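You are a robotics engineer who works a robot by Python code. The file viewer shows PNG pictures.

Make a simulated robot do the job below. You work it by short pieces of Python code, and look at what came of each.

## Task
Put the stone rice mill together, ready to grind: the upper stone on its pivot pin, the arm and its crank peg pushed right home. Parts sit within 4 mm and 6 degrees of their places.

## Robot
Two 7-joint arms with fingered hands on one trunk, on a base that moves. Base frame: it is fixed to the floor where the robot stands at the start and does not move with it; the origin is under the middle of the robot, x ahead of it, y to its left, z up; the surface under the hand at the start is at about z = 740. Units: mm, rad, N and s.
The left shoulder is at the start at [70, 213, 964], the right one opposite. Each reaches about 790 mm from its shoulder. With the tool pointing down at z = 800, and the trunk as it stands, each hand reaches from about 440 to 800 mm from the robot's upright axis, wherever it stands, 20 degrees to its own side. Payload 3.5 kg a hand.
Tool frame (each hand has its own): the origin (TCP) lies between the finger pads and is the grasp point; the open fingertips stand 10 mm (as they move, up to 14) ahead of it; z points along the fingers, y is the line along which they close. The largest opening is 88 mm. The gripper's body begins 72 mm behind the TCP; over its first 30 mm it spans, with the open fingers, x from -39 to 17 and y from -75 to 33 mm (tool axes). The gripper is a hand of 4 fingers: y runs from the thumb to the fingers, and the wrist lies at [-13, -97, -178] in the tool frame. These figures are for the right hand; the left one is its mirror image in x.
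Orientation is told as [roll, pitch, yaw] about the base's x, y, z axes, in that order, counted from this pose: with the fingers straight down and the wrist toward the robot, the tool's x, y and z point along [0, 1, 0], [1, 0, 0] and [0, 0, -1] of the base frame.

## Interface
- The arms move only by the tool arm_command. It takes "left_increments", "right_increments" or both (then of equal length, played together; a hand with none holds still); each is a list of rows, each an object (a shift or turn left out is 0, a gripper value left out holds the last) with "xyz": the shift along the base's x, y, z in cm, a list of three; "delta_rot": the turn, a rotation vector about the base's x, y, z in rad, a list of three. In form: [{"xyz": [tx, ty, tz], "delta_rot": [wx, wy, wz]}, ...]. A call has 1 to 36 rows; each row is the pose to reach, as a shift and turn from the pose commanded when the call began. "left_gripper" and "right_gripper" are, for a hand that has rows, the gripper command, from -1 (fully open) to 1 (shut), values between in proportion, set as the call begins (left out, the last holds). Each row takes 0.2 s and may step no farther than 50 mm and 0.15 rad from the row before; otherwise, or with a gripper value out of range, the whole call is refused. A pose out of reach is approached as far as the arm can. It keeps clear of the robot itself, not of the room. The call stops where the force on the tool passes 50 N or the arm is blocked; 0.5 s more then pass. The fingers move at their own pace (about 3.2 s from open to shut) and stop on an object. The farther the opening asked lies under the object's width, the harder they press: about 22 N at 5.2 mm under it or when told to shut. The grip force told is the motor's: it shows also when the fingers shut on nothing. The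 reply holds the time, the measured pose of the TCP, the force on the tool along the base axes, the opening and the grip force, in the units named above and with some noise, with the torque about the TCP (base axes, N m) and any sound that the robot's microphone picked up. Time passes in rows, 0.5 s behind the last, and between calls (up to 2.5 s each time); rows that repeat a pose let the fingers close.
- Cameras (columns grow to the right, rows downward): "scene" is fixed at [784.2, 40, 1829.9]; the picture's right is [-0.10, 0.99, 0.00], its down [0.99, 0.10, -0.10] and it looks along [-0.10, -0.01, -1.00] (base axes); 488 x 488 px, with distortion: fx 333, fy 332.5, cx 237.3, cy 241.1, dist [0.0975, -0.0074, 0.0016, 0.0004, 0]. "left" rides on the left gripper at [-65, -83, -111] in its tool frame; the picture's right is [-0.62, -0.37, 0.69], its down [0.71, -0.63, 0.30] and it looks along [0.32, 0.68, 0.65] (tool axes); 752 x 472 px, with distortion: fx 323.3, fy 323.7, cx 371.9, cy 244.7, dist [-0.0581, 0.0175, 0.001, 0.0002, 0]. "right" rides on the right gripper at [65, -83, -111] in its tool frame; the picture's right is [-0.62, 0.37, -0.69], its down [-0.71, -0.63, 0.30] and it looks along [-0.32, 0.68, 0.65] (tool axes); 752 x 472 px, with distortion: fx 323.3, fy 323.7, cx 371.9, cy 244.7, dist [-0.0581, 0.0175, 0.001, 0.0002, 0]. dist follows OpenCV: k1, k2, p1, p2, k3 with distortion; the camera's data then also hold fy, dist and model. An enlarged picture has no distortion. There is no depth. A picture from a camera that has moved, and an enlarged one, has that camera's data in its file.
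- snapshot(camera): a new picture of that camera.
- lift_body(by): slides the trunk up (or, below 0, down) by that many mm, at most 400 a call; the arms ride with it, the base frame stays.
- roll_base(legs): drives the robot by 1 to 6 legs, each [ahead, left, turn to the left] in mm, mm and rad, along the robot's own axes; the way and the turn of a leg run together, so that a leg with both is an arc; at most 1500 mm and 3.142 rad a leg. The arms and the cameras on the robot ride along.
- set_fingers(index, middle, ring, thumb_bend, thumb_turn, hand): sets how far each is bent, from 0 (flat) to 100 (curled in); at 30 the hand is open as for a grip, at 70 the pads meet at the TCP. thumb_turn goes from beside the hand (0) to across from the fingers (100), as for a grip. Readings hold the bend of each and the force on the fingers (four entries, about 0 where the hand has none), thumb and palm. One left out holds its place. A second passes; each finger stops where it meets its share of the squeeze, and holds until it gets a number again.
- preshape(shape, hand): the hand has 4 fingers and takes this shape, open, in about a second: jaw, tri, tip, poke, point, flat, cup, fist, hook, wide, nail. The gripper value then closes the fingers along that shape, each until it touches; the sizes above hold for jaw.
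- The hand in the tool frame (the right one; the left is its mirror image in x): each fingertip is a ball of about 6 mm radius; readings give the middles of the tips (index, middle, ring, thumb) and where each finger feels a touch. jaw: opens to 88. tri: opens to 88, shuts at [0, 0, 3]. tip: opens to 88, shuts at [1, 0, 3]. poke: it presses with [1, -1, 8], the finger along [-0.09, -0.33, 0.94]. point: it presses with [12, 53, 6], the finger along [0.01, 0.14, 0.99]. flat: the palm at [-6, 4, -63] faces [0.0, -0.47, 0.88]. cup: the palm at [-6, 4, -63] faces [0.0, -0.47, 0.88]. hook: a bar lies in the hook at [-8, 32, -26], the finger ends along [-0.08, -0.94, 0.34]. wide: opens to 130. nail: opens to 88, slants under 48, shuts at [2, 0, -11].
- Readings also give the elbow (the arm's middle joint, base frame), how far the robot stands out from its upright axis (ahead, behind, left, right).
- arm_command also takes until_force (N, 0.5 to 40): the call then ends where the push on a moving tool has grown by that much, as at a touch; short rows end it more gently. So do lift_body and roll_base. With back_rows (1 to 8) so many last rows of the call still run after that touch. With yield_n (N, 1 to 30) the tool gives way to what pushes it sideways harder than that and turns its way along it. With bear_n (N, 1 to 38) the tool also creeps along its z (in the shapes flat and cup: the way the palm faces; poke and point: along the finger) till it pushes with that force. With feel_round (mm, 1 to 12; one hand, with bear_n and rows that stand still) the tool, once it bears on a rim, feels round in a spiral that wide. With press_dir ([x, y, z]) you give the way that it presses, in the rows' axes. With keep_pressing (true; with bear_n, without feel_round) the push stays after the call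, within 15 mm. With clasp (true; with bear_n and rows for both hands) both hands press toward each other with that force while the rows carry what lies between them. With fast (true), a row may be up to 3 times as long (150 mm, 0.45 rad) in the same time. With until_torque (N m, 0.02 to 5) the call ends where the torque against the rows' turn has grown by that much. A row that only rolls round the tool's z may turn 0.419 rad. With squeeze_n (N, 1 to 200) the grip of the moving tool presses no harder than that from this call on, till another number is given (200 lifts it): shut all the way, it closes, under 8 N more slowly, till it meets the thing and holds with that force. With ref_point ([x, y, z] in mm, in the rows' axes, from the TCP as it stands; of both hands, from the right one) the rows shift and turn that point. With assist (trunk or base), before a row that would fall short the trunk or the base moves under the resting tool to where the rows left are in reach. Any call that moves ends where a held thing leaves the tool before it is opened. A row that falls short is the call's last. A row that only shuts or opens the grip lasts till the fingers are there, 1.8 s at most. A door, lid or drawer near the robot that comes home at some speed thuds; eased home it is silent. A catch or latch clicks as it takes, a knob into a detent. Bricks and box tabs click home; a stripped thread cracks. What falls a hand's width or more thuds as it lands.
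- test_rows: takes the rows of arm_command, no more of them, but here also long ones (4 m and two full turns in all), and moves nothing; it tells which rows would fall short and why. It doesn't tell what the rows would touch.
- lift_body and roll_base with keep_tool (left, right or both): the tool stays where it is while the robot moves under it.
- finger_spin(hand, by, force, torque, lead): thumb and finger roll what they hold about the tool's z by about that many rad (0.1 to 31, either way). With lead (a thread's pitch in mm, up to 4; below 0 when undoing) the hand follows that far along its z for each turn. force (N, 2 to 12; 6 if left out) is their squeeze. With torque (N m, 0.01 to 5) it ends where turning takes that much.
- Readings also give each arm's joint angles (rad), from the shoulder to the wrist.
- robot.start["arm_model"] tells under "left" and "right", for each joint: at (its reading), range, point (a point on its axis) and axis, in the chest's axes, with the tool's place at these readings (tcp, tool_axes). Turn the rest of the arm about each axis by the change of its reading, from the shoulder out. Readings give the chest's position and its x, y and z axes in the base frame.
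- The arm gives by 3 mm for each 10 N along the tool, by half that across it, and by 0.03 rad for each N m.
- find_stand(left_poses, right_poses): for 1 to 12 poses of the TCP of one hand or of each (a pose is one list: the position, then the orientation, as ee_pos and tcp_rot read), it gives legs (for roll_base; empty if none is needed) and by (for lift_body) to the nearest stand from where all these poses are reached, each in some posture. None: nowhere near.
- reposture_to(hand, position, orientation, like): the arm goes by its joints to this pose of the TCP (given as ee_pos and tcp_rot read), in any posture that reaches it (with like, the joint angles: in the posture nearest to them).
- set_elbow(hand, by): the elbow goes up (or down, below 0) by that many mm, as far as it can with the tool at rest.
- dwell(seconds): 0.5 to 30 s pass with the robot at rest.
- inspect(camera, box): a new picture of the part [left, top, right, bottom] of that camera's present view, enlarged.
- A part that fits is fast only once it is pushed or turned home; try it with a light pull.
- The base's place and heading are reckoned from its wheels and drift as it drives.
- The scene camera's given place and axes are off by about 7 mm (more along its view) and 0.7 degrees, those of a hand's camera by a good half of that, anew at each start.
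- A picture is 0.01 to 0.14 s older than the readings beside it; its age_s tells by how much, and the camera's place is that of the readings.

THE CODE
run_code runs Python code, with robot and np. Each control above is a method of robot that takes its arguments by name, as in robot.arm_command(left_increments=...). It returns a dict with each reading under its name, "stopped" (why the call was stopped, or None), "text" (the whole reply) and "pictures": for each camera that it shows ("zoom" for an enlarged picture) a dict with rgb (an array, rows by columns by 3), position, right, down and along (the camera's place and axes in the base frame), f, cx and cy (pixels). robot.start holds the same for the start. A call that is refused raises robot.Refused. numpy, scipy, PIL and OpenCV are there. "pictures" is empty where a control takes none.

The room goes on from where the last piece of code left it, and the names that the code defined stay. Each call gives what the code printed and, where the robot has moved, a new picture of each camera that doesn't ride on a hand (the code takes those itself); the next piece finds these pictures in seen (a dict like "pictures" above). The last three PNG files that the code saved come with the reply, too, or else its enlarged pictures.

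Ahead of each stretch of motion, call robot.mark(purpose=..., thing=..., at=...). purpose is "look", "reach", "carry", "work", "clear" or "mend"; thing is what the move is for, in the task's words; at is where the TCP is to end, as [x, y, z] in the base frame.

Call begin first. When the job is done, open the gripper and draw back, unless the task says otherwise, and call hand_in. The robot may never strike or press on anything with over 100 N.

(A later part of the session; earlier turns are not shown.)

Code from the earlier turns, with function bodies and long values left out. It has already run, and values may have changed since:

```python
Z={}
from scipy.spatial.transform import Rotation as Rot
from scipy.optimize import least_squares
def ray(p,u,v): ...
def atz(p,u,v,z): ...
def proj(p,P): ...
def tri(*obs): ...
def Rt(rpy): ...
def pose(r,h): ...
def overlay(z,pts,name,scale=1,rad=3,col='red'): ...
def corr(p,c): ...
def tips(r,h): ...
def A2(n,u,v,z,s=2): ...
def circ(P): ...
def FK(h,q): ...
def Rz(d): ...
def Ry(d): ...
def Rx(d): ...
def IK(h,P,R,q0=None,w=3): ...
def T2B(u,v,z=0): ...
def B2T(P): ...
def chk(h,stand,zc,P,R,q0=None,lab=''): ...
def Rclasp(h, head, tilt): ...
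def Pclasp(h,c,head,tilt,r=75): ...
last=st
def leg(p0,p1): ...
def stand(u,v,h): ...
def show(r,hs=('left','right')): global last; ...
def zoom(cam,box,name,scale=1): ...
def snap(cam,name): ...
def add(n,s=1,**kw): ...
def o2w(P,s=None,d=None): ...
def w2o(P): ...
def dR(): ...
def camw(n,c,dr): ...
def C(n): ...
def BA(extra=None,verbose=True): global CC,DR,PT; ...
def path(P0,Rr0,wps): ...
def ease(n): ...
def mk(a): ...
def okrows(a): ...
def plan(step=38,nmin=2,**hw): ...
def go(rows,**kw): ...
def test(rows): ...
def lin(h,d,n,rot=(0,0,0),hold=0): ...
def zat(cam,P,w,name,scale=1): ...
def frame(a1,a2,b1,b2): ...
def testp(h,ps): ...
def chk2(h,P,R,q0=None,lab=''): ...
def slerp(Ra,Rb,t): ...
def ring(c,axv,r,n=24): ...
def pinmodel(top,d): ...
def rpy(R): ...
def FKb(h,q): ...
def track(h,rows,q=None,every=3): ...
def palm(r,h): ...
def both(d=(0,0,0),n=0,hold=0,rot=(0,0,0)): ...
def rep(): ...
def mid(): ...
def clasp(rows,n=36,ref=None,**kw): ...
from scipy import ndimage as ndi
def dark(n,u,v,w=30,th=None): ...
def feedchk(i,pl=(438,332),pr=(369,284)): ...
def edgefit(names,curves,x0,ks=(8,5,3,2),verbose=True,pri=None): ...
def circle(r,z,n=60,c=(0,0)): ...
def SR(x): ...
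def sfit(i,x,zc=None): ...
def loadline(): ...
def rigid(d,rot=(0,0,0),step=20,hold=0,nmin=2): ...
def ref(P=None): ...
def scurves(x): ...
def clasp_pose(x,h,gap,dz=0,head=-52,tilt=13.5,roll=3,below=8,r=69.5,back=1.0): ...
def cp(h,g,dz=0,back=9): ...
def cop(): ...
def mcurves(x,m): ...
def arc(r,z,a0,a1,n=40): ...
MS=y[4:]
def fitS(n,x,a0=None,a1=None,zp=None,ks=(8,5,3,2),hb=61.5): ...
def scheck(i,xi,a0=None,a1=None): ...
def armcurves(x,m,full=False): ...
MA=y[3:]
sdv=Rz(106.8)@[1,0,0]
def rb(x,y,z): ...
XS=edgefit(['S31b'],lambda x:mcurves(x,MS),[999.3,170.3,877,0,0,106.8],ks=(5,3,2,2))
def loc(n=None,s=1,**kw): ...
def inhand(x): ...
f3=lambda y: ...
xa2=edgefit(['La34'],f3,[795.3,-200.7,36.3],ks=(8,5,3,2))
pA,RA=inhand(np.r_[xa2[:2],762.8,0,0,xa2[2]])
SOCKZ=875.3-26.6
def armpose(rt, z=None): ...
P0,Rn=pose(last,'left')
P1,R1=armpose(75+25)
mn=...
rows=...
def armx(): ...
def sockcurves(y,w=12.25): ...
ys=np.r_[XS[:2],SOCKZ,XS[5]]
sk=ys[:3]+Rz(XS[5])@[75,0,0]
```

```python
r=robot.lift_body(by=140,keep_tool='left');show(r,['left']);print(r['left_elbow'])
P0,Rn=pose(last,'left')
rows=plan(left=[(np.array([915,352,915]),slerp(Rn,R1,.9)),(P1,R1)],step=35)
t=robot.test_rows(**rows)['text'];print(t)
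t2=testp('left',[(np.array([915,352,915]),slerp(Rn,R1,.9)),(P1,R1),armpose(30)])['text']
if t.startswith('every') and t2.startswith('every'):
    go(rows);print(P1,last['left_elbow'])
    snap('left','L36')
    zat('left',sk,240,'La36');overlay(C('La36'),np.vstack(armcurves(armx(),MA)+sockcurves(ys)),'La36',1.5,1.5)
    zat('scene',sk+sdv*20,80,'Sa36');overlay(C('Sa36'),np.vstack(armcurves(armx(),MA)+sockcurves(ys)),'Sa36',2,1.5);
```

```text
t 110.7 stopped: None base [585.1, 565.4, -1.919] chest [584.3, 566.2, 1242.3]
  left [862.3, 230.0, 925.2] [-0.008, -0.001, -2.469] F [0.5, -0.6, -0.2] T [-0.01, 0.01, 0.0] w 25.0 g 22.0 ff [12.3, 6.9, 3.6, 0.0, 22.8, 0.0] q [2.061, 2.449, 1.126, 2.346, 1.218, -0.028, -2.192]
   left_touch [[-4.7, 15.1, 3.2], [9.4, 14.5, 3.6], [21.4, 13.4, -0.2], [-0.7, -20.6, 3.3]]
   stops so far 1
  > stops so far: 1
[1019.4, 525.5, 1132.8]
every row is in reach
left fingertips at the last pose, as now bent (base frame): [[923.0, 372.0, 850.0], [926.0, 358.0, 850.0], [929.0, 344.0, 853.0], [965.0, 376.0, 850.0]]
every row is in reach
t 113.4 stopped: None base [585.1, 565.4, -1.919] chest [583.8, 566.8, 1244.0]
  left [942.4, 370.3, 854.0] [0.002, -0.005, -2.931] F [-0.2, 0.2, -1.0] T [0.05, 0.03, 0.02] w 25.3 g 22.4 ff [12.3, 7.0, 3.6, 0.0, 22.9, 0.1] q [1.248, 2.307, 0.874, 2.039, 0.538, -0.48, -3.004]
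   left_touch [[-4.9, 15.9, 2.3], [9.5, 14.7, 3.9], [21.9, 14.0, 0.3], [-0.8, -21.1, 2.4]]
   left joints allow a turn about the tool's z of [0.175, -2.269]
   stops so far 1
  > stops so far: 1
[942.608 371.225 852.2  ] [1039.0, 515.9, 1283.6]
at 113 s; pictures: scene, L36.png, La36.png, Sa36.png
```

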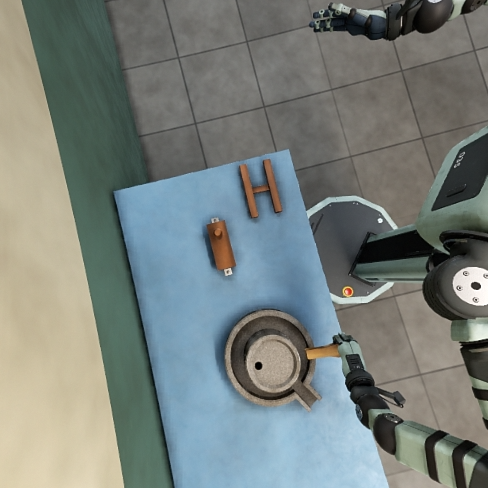

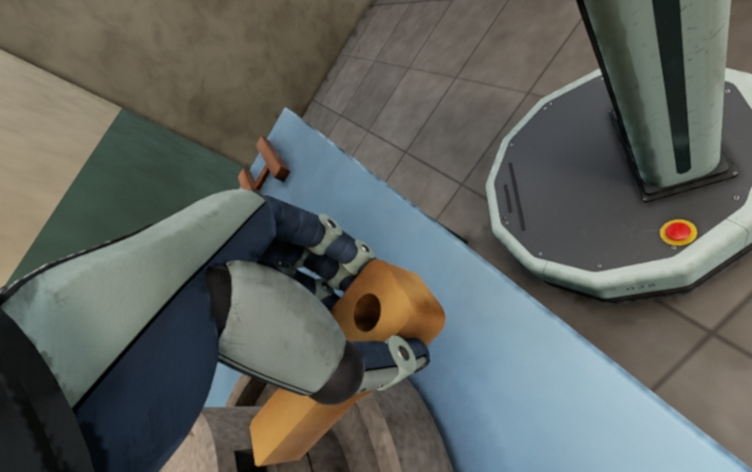

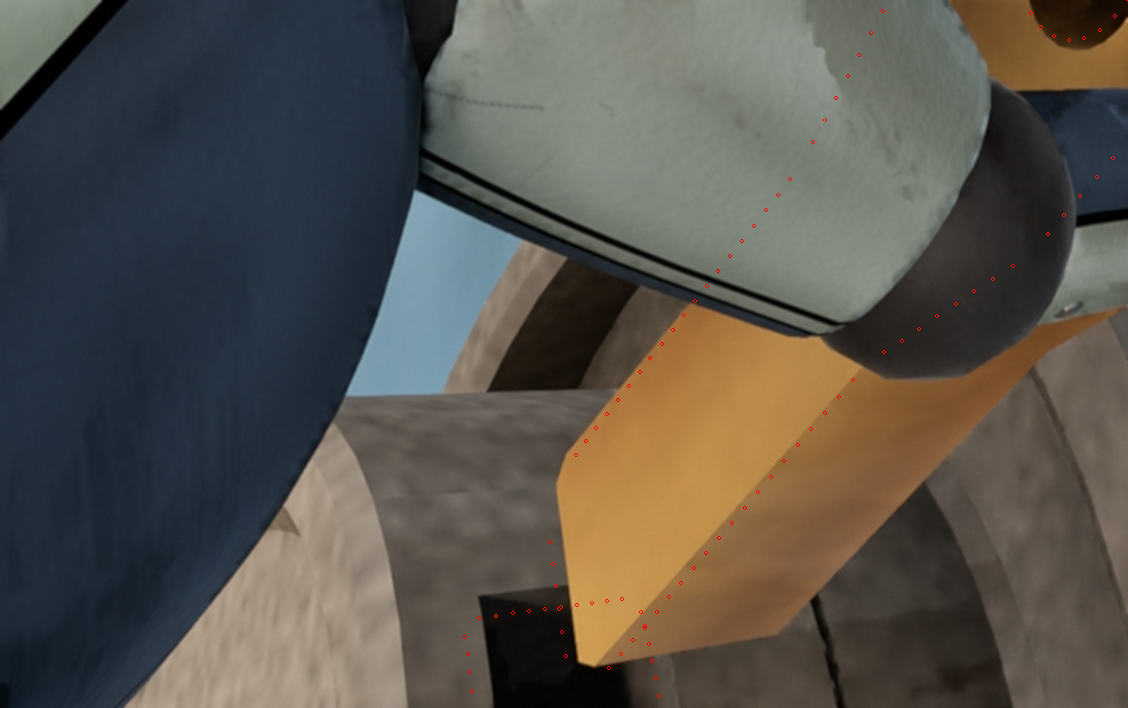

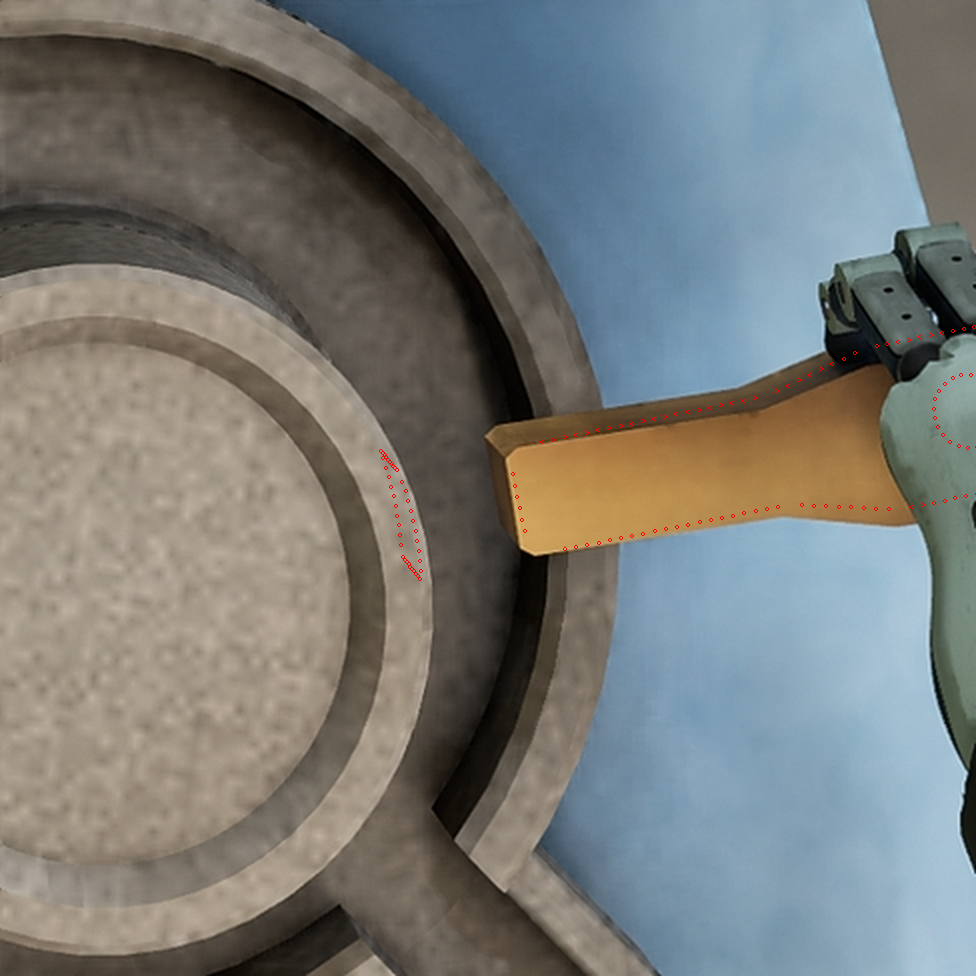

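```python
# dimensions from earlier pictures
def seg3(a,b,n=14): return np.linspace(a,b,n+2)[1:-1]
def sock2(y,w,h,z0):
    R=Rz(y[3]);t=np.linspace(-w,w,14)[1:-1];tz=np.linspace(-h,h,14)[1:-1];o=np.ones(12);r=np.sqrt(75**2-t**2);r0=np.sqrt(75**2-w**2)
    return [(c+[0,0,z0])@R.T+y[:3] for c in [np.c_[r,t,o*h],np.c_[r,t,-o*h],np.c_[o*r0,o*w,tz],np.c_[o*r0,-o*w,tz]]]
def cv5(y): return [c+y[:3] for c in [arc(75,-MS[6],-10,100),arc(71.84,0,-10,100),arc(63.8,0,0,340),arc(75,-y[4],-10,100)]]+sock2(y,*y[5:8])+[circle(MS[2],-MS[1],20,(-MS[3],0))@Rz(38.7).T+y[:3]]
y5=edgefit(['Lsock5'],cv5,[493.5,94.5,821.9,39,62.8,12.2,12.2,-25.6],ks=(6,4,3,2));overlay(C('Lsock5'),np.vstack(cv5(y5)),'o1',1.5,1.2)
def barside(x,th,g): R=SR(x);return [c@R.T+x[:3] for c in [seg3([45,g*12.2,-th],[100,g*12.12,-th],24),seg3([-13,g*18.15,-th],[20,g*18.25,-th])]]
for n,g in [('Rarm22',1),('La33',1),('Rarm',1)]:
    f=lambda y:armcurves(np.r_[y[:3],0,0,y[3]],MA)+barside(np.r_[y[:3],0,0,y[3]],y[4],g)
    yy=edgefit([n],f,[797.3,-204,762.8,32,23.5],ks=(7,4,3,2))
    if n=='Rarm22': overlay(C(n),np.vstack(f(yy)),'o2',1.5,1.2)
zoom('left',[200,378,350,472],'La36b',1.5);
```

```text
[493.85  94.53 821.89  38.56  62.55  12.24  12.29 -25.88] 169 med 0.28
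[ 796.9  -204.45  761.79   31.7    23.92] 156 med 0.01
[ 797.24 -204.01  762.49   32.23   24.45] 112 med 0.4
[ 799.95 -203.81  759.31   32.16   24.  ] 156 med 0.01
at 113 s; pictures: o1.png, o2.png, La36b.png
```

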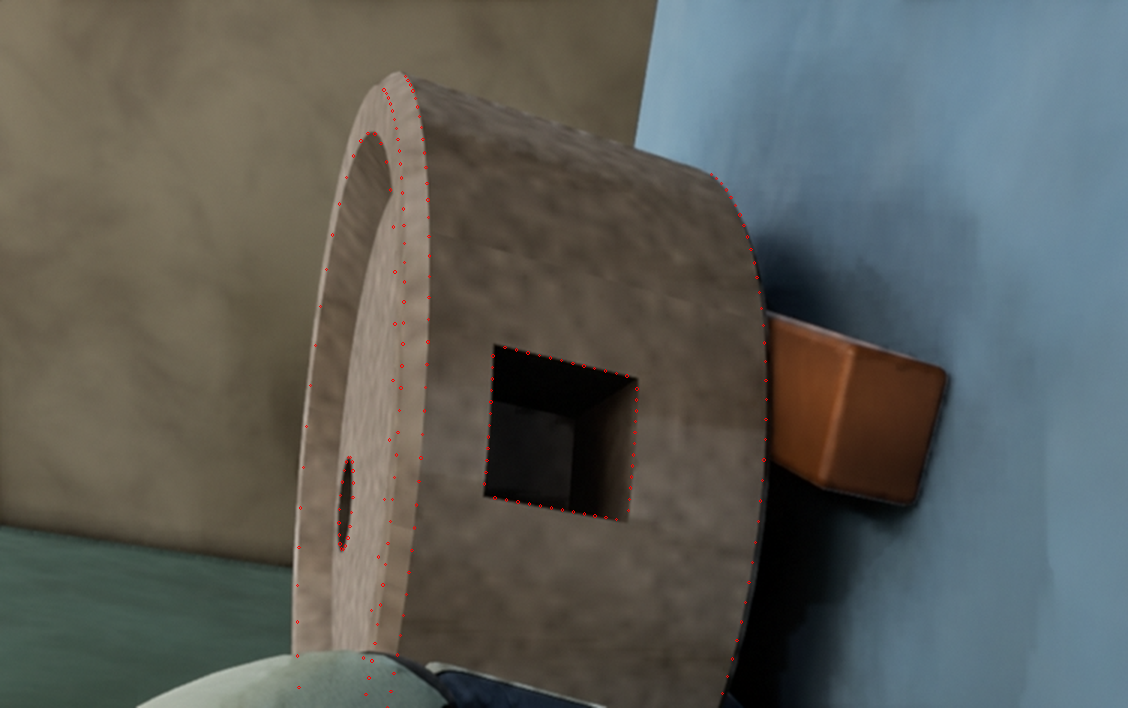

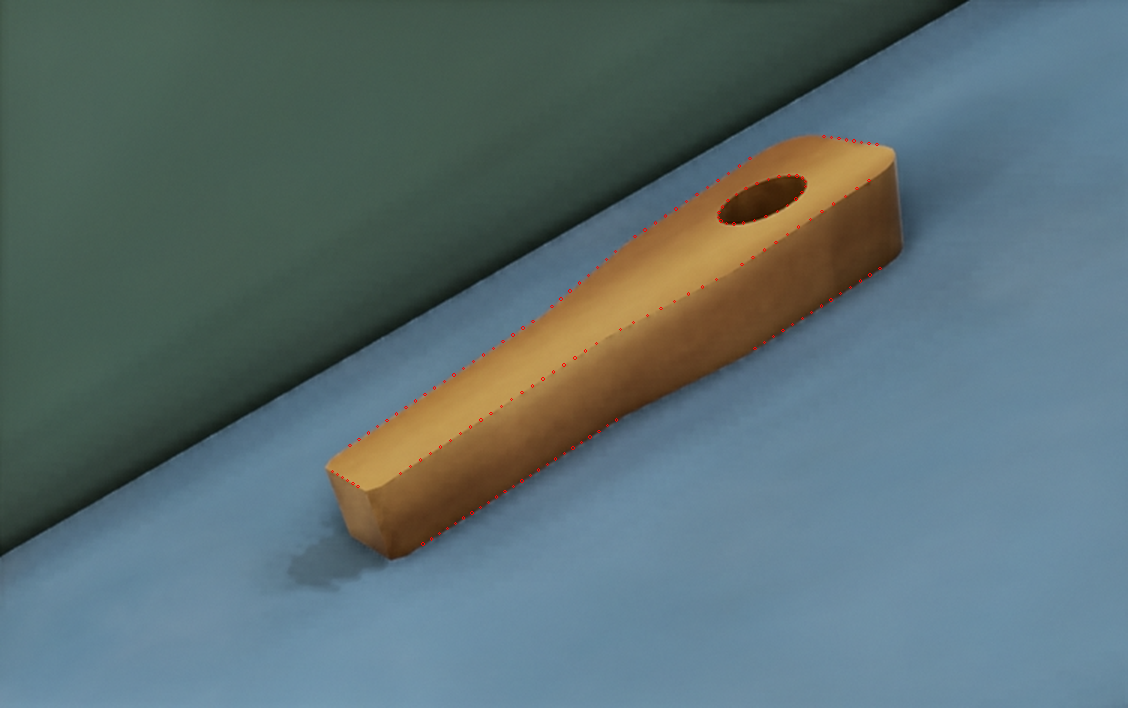

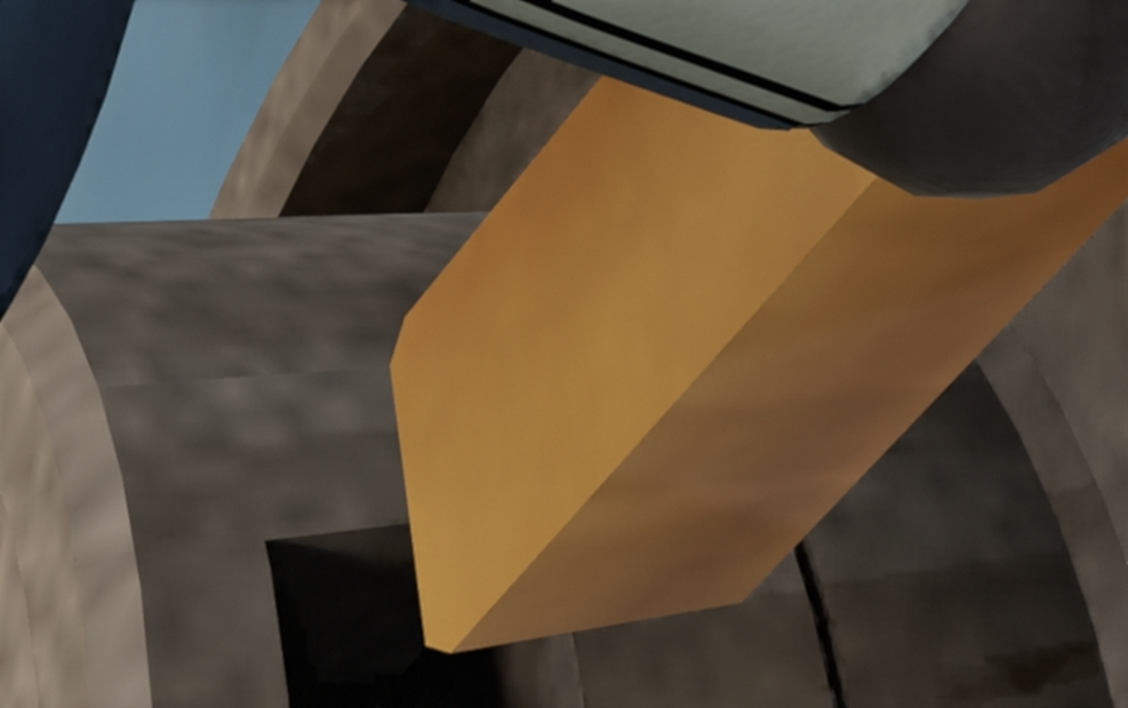

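```python
def edgefit2(fs,x0,ks=(8,5,3,2),pri=None):
    x=np.array(x0,float);cs={n:C(n) for n in fs}
    G={n:ndi.gaussian_filter(Z[n]['rgb'].astype(float)**.7/10,(0.9,0.9,0)) for n in fs}
    for k in ks:
        M=[]
        for n in fs:
            H,W=G[n].shape[:2]
            for ci,Pp in enumerate(fs[n](x)):
                uv=proj(cs[n],Pp);t=np.gradient(uv,axis=0);t/=np.linalg.norm(t,axis=1)[:,None];nr=np.c_[-t[:,1],t[:,0]];s=np.arange(-k-1,k+1.01,.25)
                for i in range(len(uv)):
                    if not(4<uv[i,0]<W-4 and 4<uv[i,1]<H-4): continue
                    pr=0
                    for o in (-3,-1.5,0,1.5,3):
                        q=uv[i]+np.outer(s,nr[i])+o*t[i]
                        pr=pr+np.stack([ndi.map_coordinates(G[n][...,c],[q[:,1],q[:,0]],order=1,mode='nearest') for c in range(3)],1)/5
                    g=np.linalg.norm(ndi.gaussian_filter1d(pr,2,axis=0,order=1),axis=1);j=4+np.argmax(g[4:-4])
                    if g[j]>0.007 and g[j]>=g[j-1] and g[j]>=g[j+1]: M.append((n,ci,i,uv[i]+s[j]*nr[i],nr[i]))
        def f(x):
            U={(n,ci):proj(cs[n],c) for n in fs for ci,c in enumerate(fs[n](x))}
            return np.r_[[(U[n,ci][i]-q)@nr for n,ci,i,q,nr in M],pri(x) if pri else []]
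        s=least_squares(f,x,loss='soft_l1' if k>4 else 'cauchy',f_scale=0.8);x=s.x
    print(x.round(2),len(M),'med',np.median(np.abs(s.fun)).round(2));return x
MA2=np.array([18,18,20,12,45,100,105,12,-20,8.15])
def barL(x):
    R=SR(x);cs=[seg3([70,-12,0],[101,-12,0]),seg3([52,12,0],[101,12,0],24),seg3([105,-9,0],[105,9,0]),seg3([47,12,-24],[101,12,-24],24),seg3([102,12,-1],[102,12,-23]),
      circle(8.15,0,24),seg3([-13,-18,0],[19,-18,0]),seg3([-20,-10,0],[-20,10,0]),seg3([-20,-10,-24],[-20,10,-24])]
    return [c@R.T+x[:3] for c in cs]
def barS(x):
    R=SR(x);cs=[seg3([45,-12,0],[101,-12,0],24),seg3([45,12,0],[101,12,0],24),seg3([105,-9,0],[105,9,0]),seg3([45,-12,-24],[101,-12,-24],24),seg3([24,17.04,0],[45,12,0]),seg3([30,-15.6,0],[45,-12,0])]
    return [c@R.T+x[:3] for c in cs]
def stL(y): a=y[3];s=sock2(y,12.25,12.3,-25.9);return [c+y[:3] for c in [arc(75,-MS[6],a-5,a+50),arc(71.84,0,a-5,a+40),arc(75,-62.6,a-15,a+8,14)]]+[s[0],s[2][6:],s[1][:7]]
def stS(y): return [c+y[:3] for c in [circle(63.8,0,90),circle(MS[0],-MS[1],90),circle(71.84,0,90)]]
def off(cs,d,c0): R=Rot.from_rotvec(np.radians(d[3:6])).as_matrix();return [(c-c0)@R.T+c0+d[:3] for c in cs]
zoom('left',[190,245,550,472],'La36c')
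xb=edgefit2({'La36c':barL},armx(),ks=(10,6,3,2))
ysl=edgefit2({'La36':stL},np.r_[XS[:2]+[-2.5,-1.5],873.3,XS[5]],ks=(10,6,3,2),pri=lambda y:[(y[3]-XS[5])*5])
overlay(C('La36'),np.vstack(barL(xb)+stL(ysl)),'o1',1.5,1.2)
xbs=edgefit2({'Sa36':barS},xb+[3,0,0,0,0,0],ks=(6,4,3,2),pri=lambda x:(x[2:5]-xb[2:5])*5)
overlay(C('Sa36'),np.vstack(barS(xbs)),'o2',2,1.2);
```

```text
[940.75 366.56 862.45   0.46   0.49 -75.35] 156 med 0.24
[997.01 170.75 872.69 106.91] 81 med 0.48
[944.61 365.71 862.46   0.46   0.45 -75.76] 114 med 0.02
at 113 s; pictures: La36c.png, o1.png, o2.png
```

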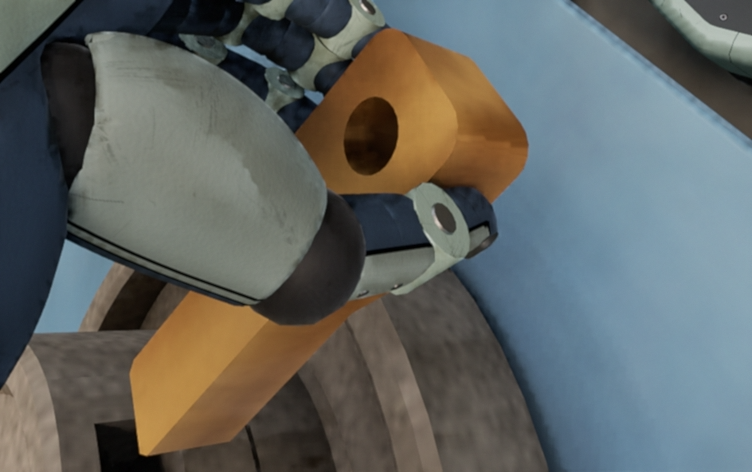

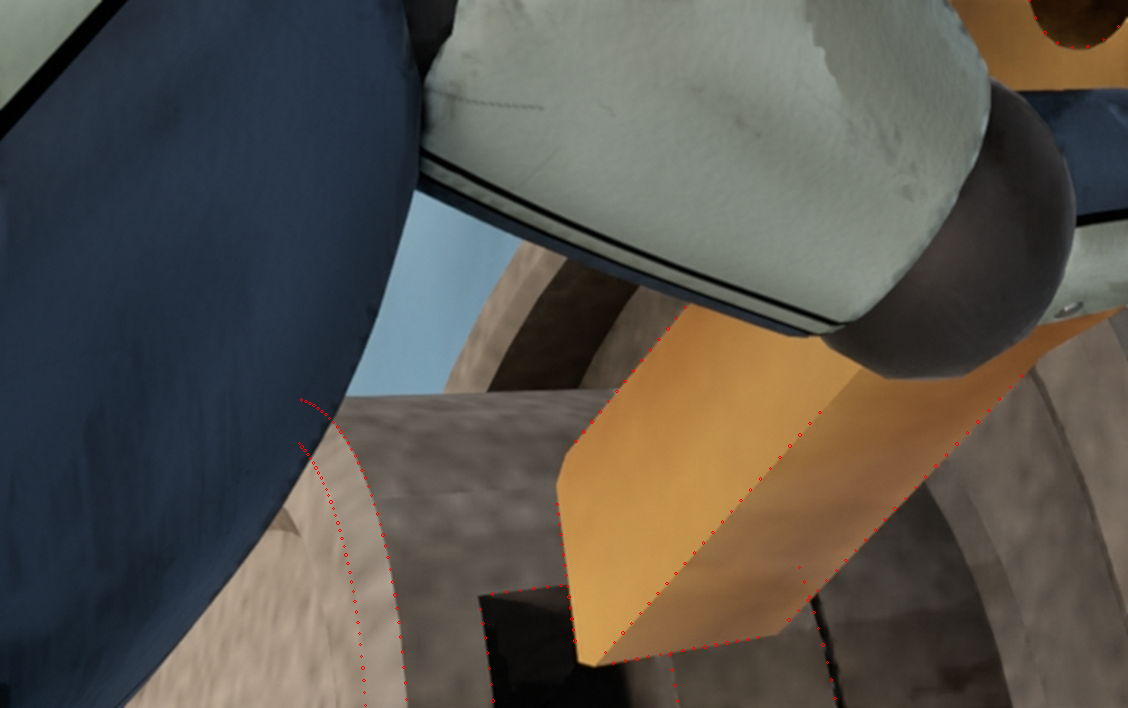

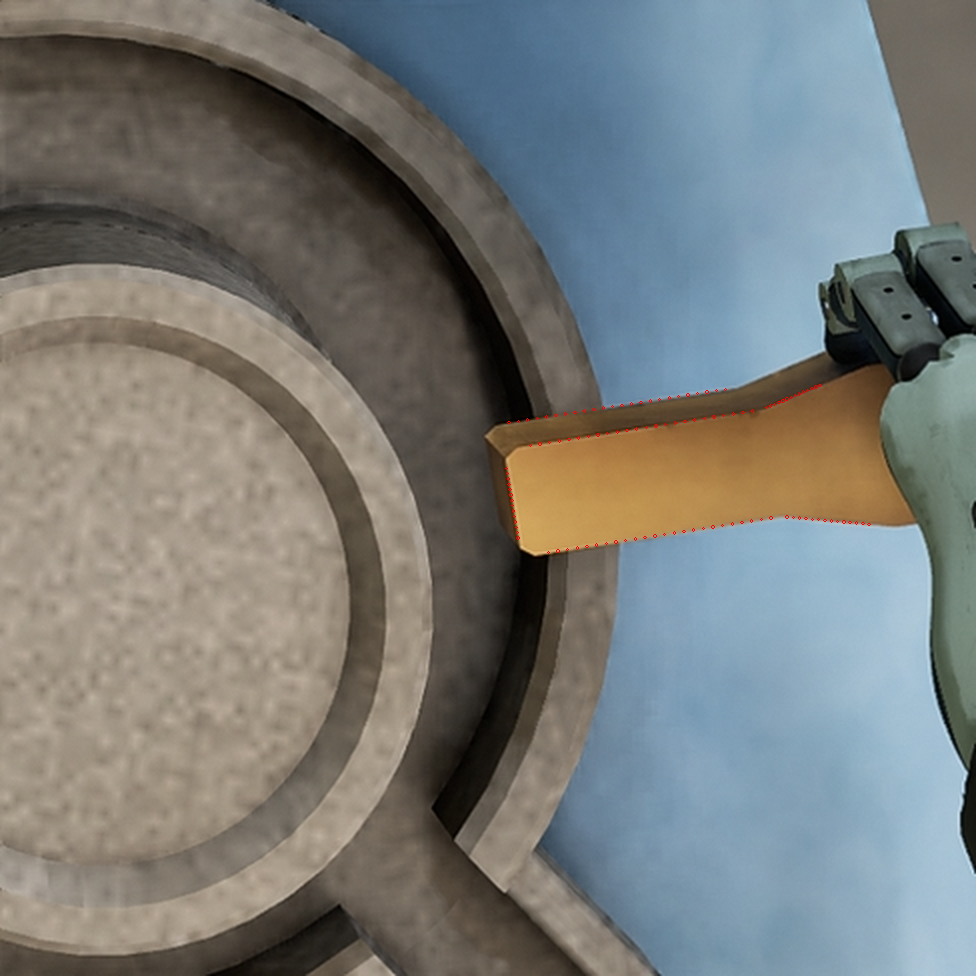

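```python
def joint(ls,sn,x0):
    c0=x0[:3].copy()
    fl=lambda x:off(barL(x[:6])+stL(x[6:10]),x[10:16],c0)
    fs=lambda x:barS(x[:6])+stS(x[6:10])+[circle(MS[2],-MS[1],30,(-MS[3],0))@Rz(x[9]).T+x[6:9]]
    F={n:fl for n in ls};F.update({n:fs for n in sn})
    x=edgefit2(F,x0,ks=(6,4,3,2,2),pri=lambda x:np.r_[x[10:12]/2,x[12]*3,x[13:16]*4])
    Rs=Rz(x[9]+180);tip=x[:3]+SR(x)@[105,0,-12];e=Rs.T@(tip-x[6:9]-[0,0,-25.9]);rv=np.degrees(Rot.from_matrix(Rs.T@SR(x)).as_rotvec())
    print('tip: depth %.2f lat %.2f up %.2f'%(e[0]+75,e[1],e[2]),'rot(roll,pitch down,yaw)',rv)
    overlay(C(ls[0]),np.vstack(fl(x)),'o1',1.5,1.0);overlay(C(sn[0]),np.vstack(fs(x)),'o2',2,1.0)
    return x,e,rv
zat('scene',[1000,170,875],60,'Sa36s')
xj,e,rv=joint(['La36','La36c'],['Sa36','Sa36s'],np.r_[xbs,1000.2,170.9,872.7,106.8,-3.7,.6,0,0,0,.3])
```

```text
[943.39 364.62 868.25   1.23   0.49 -75.56 999.14 170.27 877.66 106.58  -2.47   2.01  -5.61  -0.65  -0.04   0.11] 957 med 0.25
tip: depth -22.56 lat -1.92 up 2.09 rot(roll,pitch down,yaw) [-0.148  1.313 -2.145]
at 113 s; pictures: Sa36s.png, o1.png, o2.png
```

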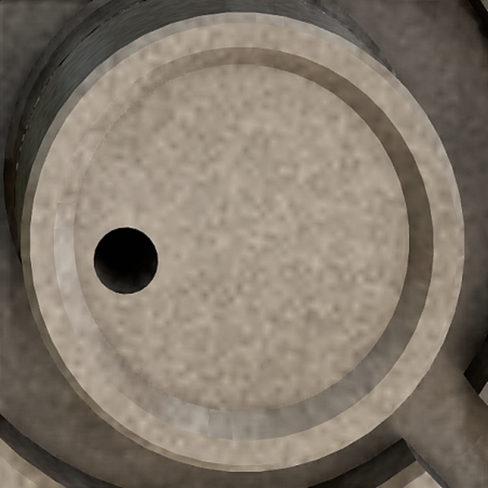

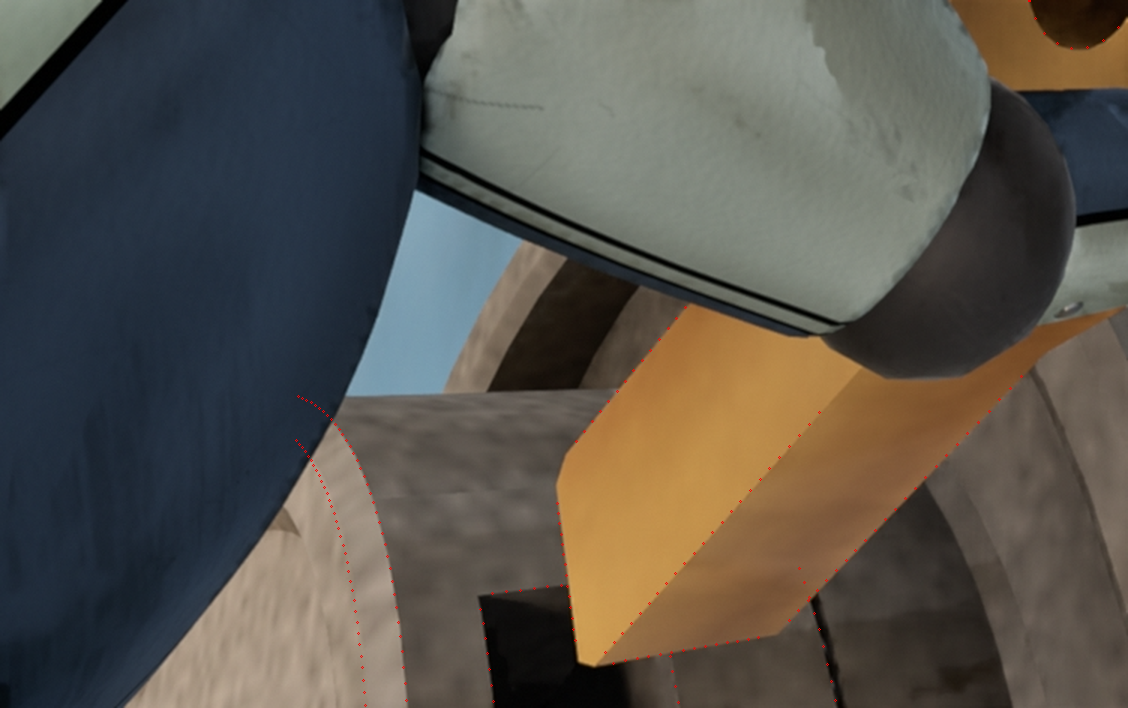

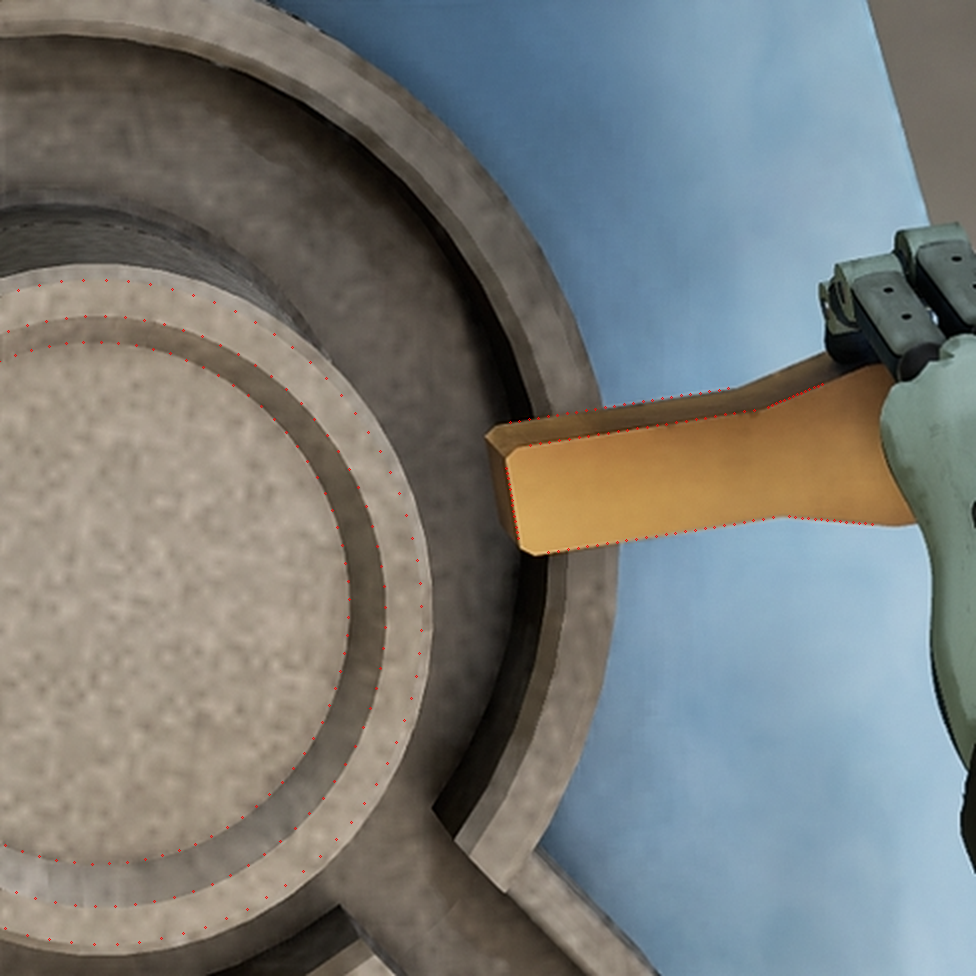

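```python
Rsk=dR().T@Rz(xj[9]+180)
pA,RA=inhand(xb)
def tipmove(d,rotdeg,n,hold=0):
    P,R=pose(last,'left');arm_=R@(pA+RA@[105,0,-12]);rv_=Rsk@np.radians(rotdeg)
    a=[]
    for s in np.r_[np.arange(1,n+1)/n,np.ones(hold)]:
        a.append(np.r_[s*Rsk@np.array(d,float)+arm_-Rot.from_rotvec(s*rv_).as_matrix()@arm_,s*rv_])
    return {'left_increments':mk(a)}
def look(i,xprev,Pprev,Rprev):
    P,R=pose(last,'left');Rd=dR()@R@Rprev.T@dR().T;x=xprev.copy()
    x[:3]=xprev[:3]+dR()@((P+R@pA)-(Pprev+Rprev@pA))
    Rw=Rd@SR(xprev);yaw=np.degrees(np.arctan2(Rw[1,0],Rw[0,0]));x[3:5]=np.degrees(Rot.from_matrix(Rw@Rz(yaw).T).as_rotvec())[:2];x[5]=yaw
    zoom('left',[150,321,390,472],'La%d'%i);zoom('left',[190,245,550,472],'La%dc'%i)
    zat('scene',sk+sdv*20,80,'Sa%d'%i);zat('scene',[1000,170,875],60,'Sa%ds'%i)
    return joint(['La%d'%i,'La%dc'%i],['Sa%d'%i,'Sa%ds'%i],x)
Pp,Rp_=pose(last,'left')
rows=tipmove([19.5,1.9,-1.6],[0,-3.0,2.1],4);t=robot.test_rows(**rows)['text'];print(t)
assert t.startswith('every')
go(rows)
def stL(y): a=y[3];s=sock2(y,12.25,12.3,-25.9);return [c+y[:3] for c in [arc(75,-MS[6],a-10,a+42),arc(71.84,0,a-10,a+35),arc(63.8,0,a-10,a+25),arc(75,-62.6,a-20,a+2,14)]]+[s[0]]
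xj,e,rv=look(37,xj,Pp,Rp_)
```

```text
in hand [ 1.6 -2.3 -8.1] axis [ 0.999 -0.047  0.012] up [ 0.012 -0.002 -1.   ]
every row is in reach
left fingertips at the last pose, as now bent (base frame): [[927.0, 352.0, 842.0], [930.0, 338.0, 843.0], [934.0, 325.0, 847.0], [969.0, 358.0, 843.0]]
t 114.7 stopped: None base [585.1, 565.4, -1.919] chest [583.8, 566.7, 1243.9]
  left [945.2, 350.7, 845.5] [0.059, 0.004, -2.893] F [-0.1, -0.1, 0.6] T [0.05, 0.02, -0.03] w 23.5 g 21.5 ff [11.7, 6.4, 3.3, 0.0, 21.1, 0.0] q [1.246, 2.276, 0.843, 2.023, 0.422, -0.456, -2.969]
   left_touch [[-5.1, 15.5, 3.2], [9.0, 14.7, 2.5], [23.5, 14.5, 1.2], [0.7, -20.7, 2.9]]
   left joints allow a turn about the tool's z of [0.175, -2.269]
   stops so far 1
  > stops so far: 1
[947.88 345.9  859.9   -1.48  -0.35 -73.93 999.13 170.26 877.66 106.8   -2.87   3.49  -4.9   -0.57  -0.05   0.04] 1071 med 0.25
tip: depth -2.69 lat 0.34 up -1.07 rot(roll,pitch down,yaw) [-0.085 -1.518 -0.728]
at 115 s; pictures: scene, Sa37s.png, o1.png, o2.png
```

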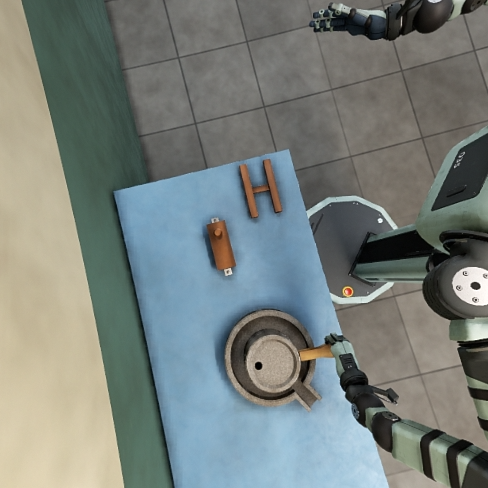

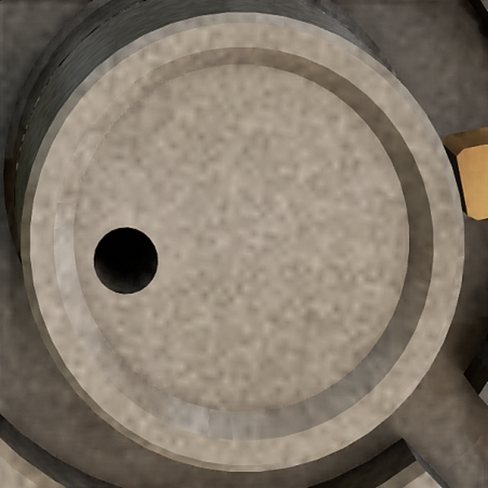

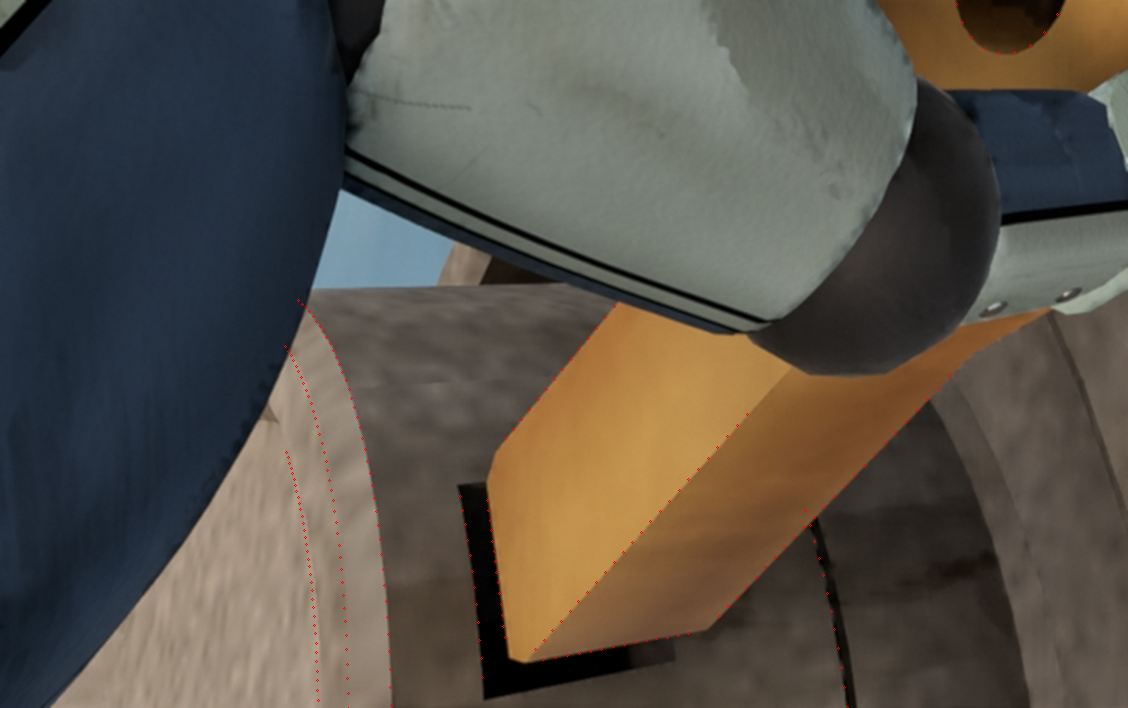

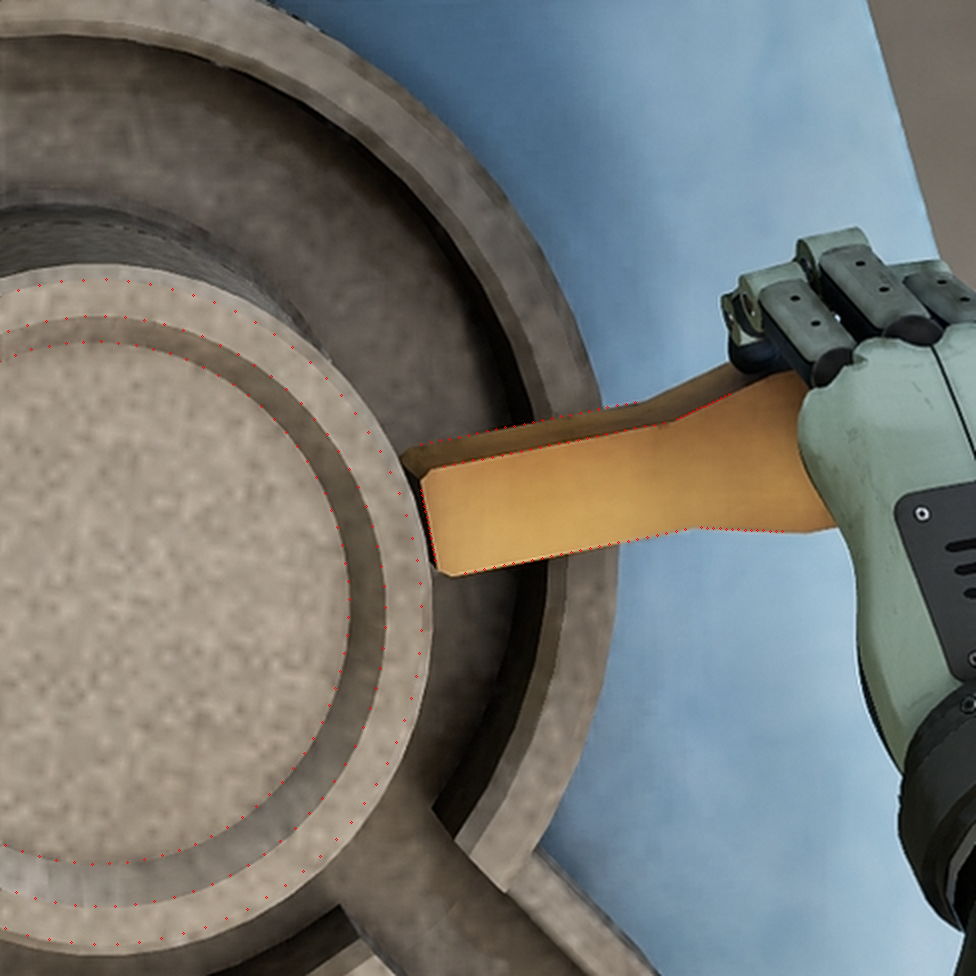

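```python
def srows(seq): return {'left_increments':mk([np.r_[Rsk@np.array(s[:3],float),Rsk@np.radians(s[3:6]) if len(s)>3 else np.zeros(3)] for s in seq])}
Pp,Rp_=pose(last,'left')
go(srows([(0.8,-.2,1.3),(1.8,-.3,1.3),(3,-.3,1.3),(4.5,-.3,1.3),(6,-.3,1.3),(8,-.3,1.3)]),until_force=3)
xj,e,rv=look(38,xj,Pp,Rp_)
```

```text
t 116.3 stopped: None base [585.1, 565.4, -1.919] chest [583.9, 566.7, 1243.9]
  left [948.3, 343.2, 847.2] [0.059, 0.004, -2.893] F [0.7, 0.3, 0.5] T [0.05, 0.0, -0.01] w 23.5 g 22.0 ff [11.6, 6.3, 3.4, 0.0, 21.1, 0.0] q [1.246, 2.264, 0.86, 2.014, 0.429, -0.461, -2.951]
   left_touch [[-4.0, 14.8, 3.2], [9.5, 14.4, 3.7], [22.6, 13.3, 1.0], [0.8, -21.2, 3.1]]
   left joints allow a turn about the tool's z of [0.175, -2.269]
   stops so far 1
  > stops so far: 1
[950.33 338.2  858.4   -2.93  -0.94 -74.32 999.13 170.26 877.7  106.79  -2.96   3.33  -1.49   0.96   0.62   0.43] 1077 med 0.25
tip: depth 5.59 lat -0.24 up 0.24 rot(roll,pitch down,yaw) [ 0.085 -3.074 -1.11 ]
at 116 s; pictures: scene, Sa38s.png, o1.png, o2.png
```

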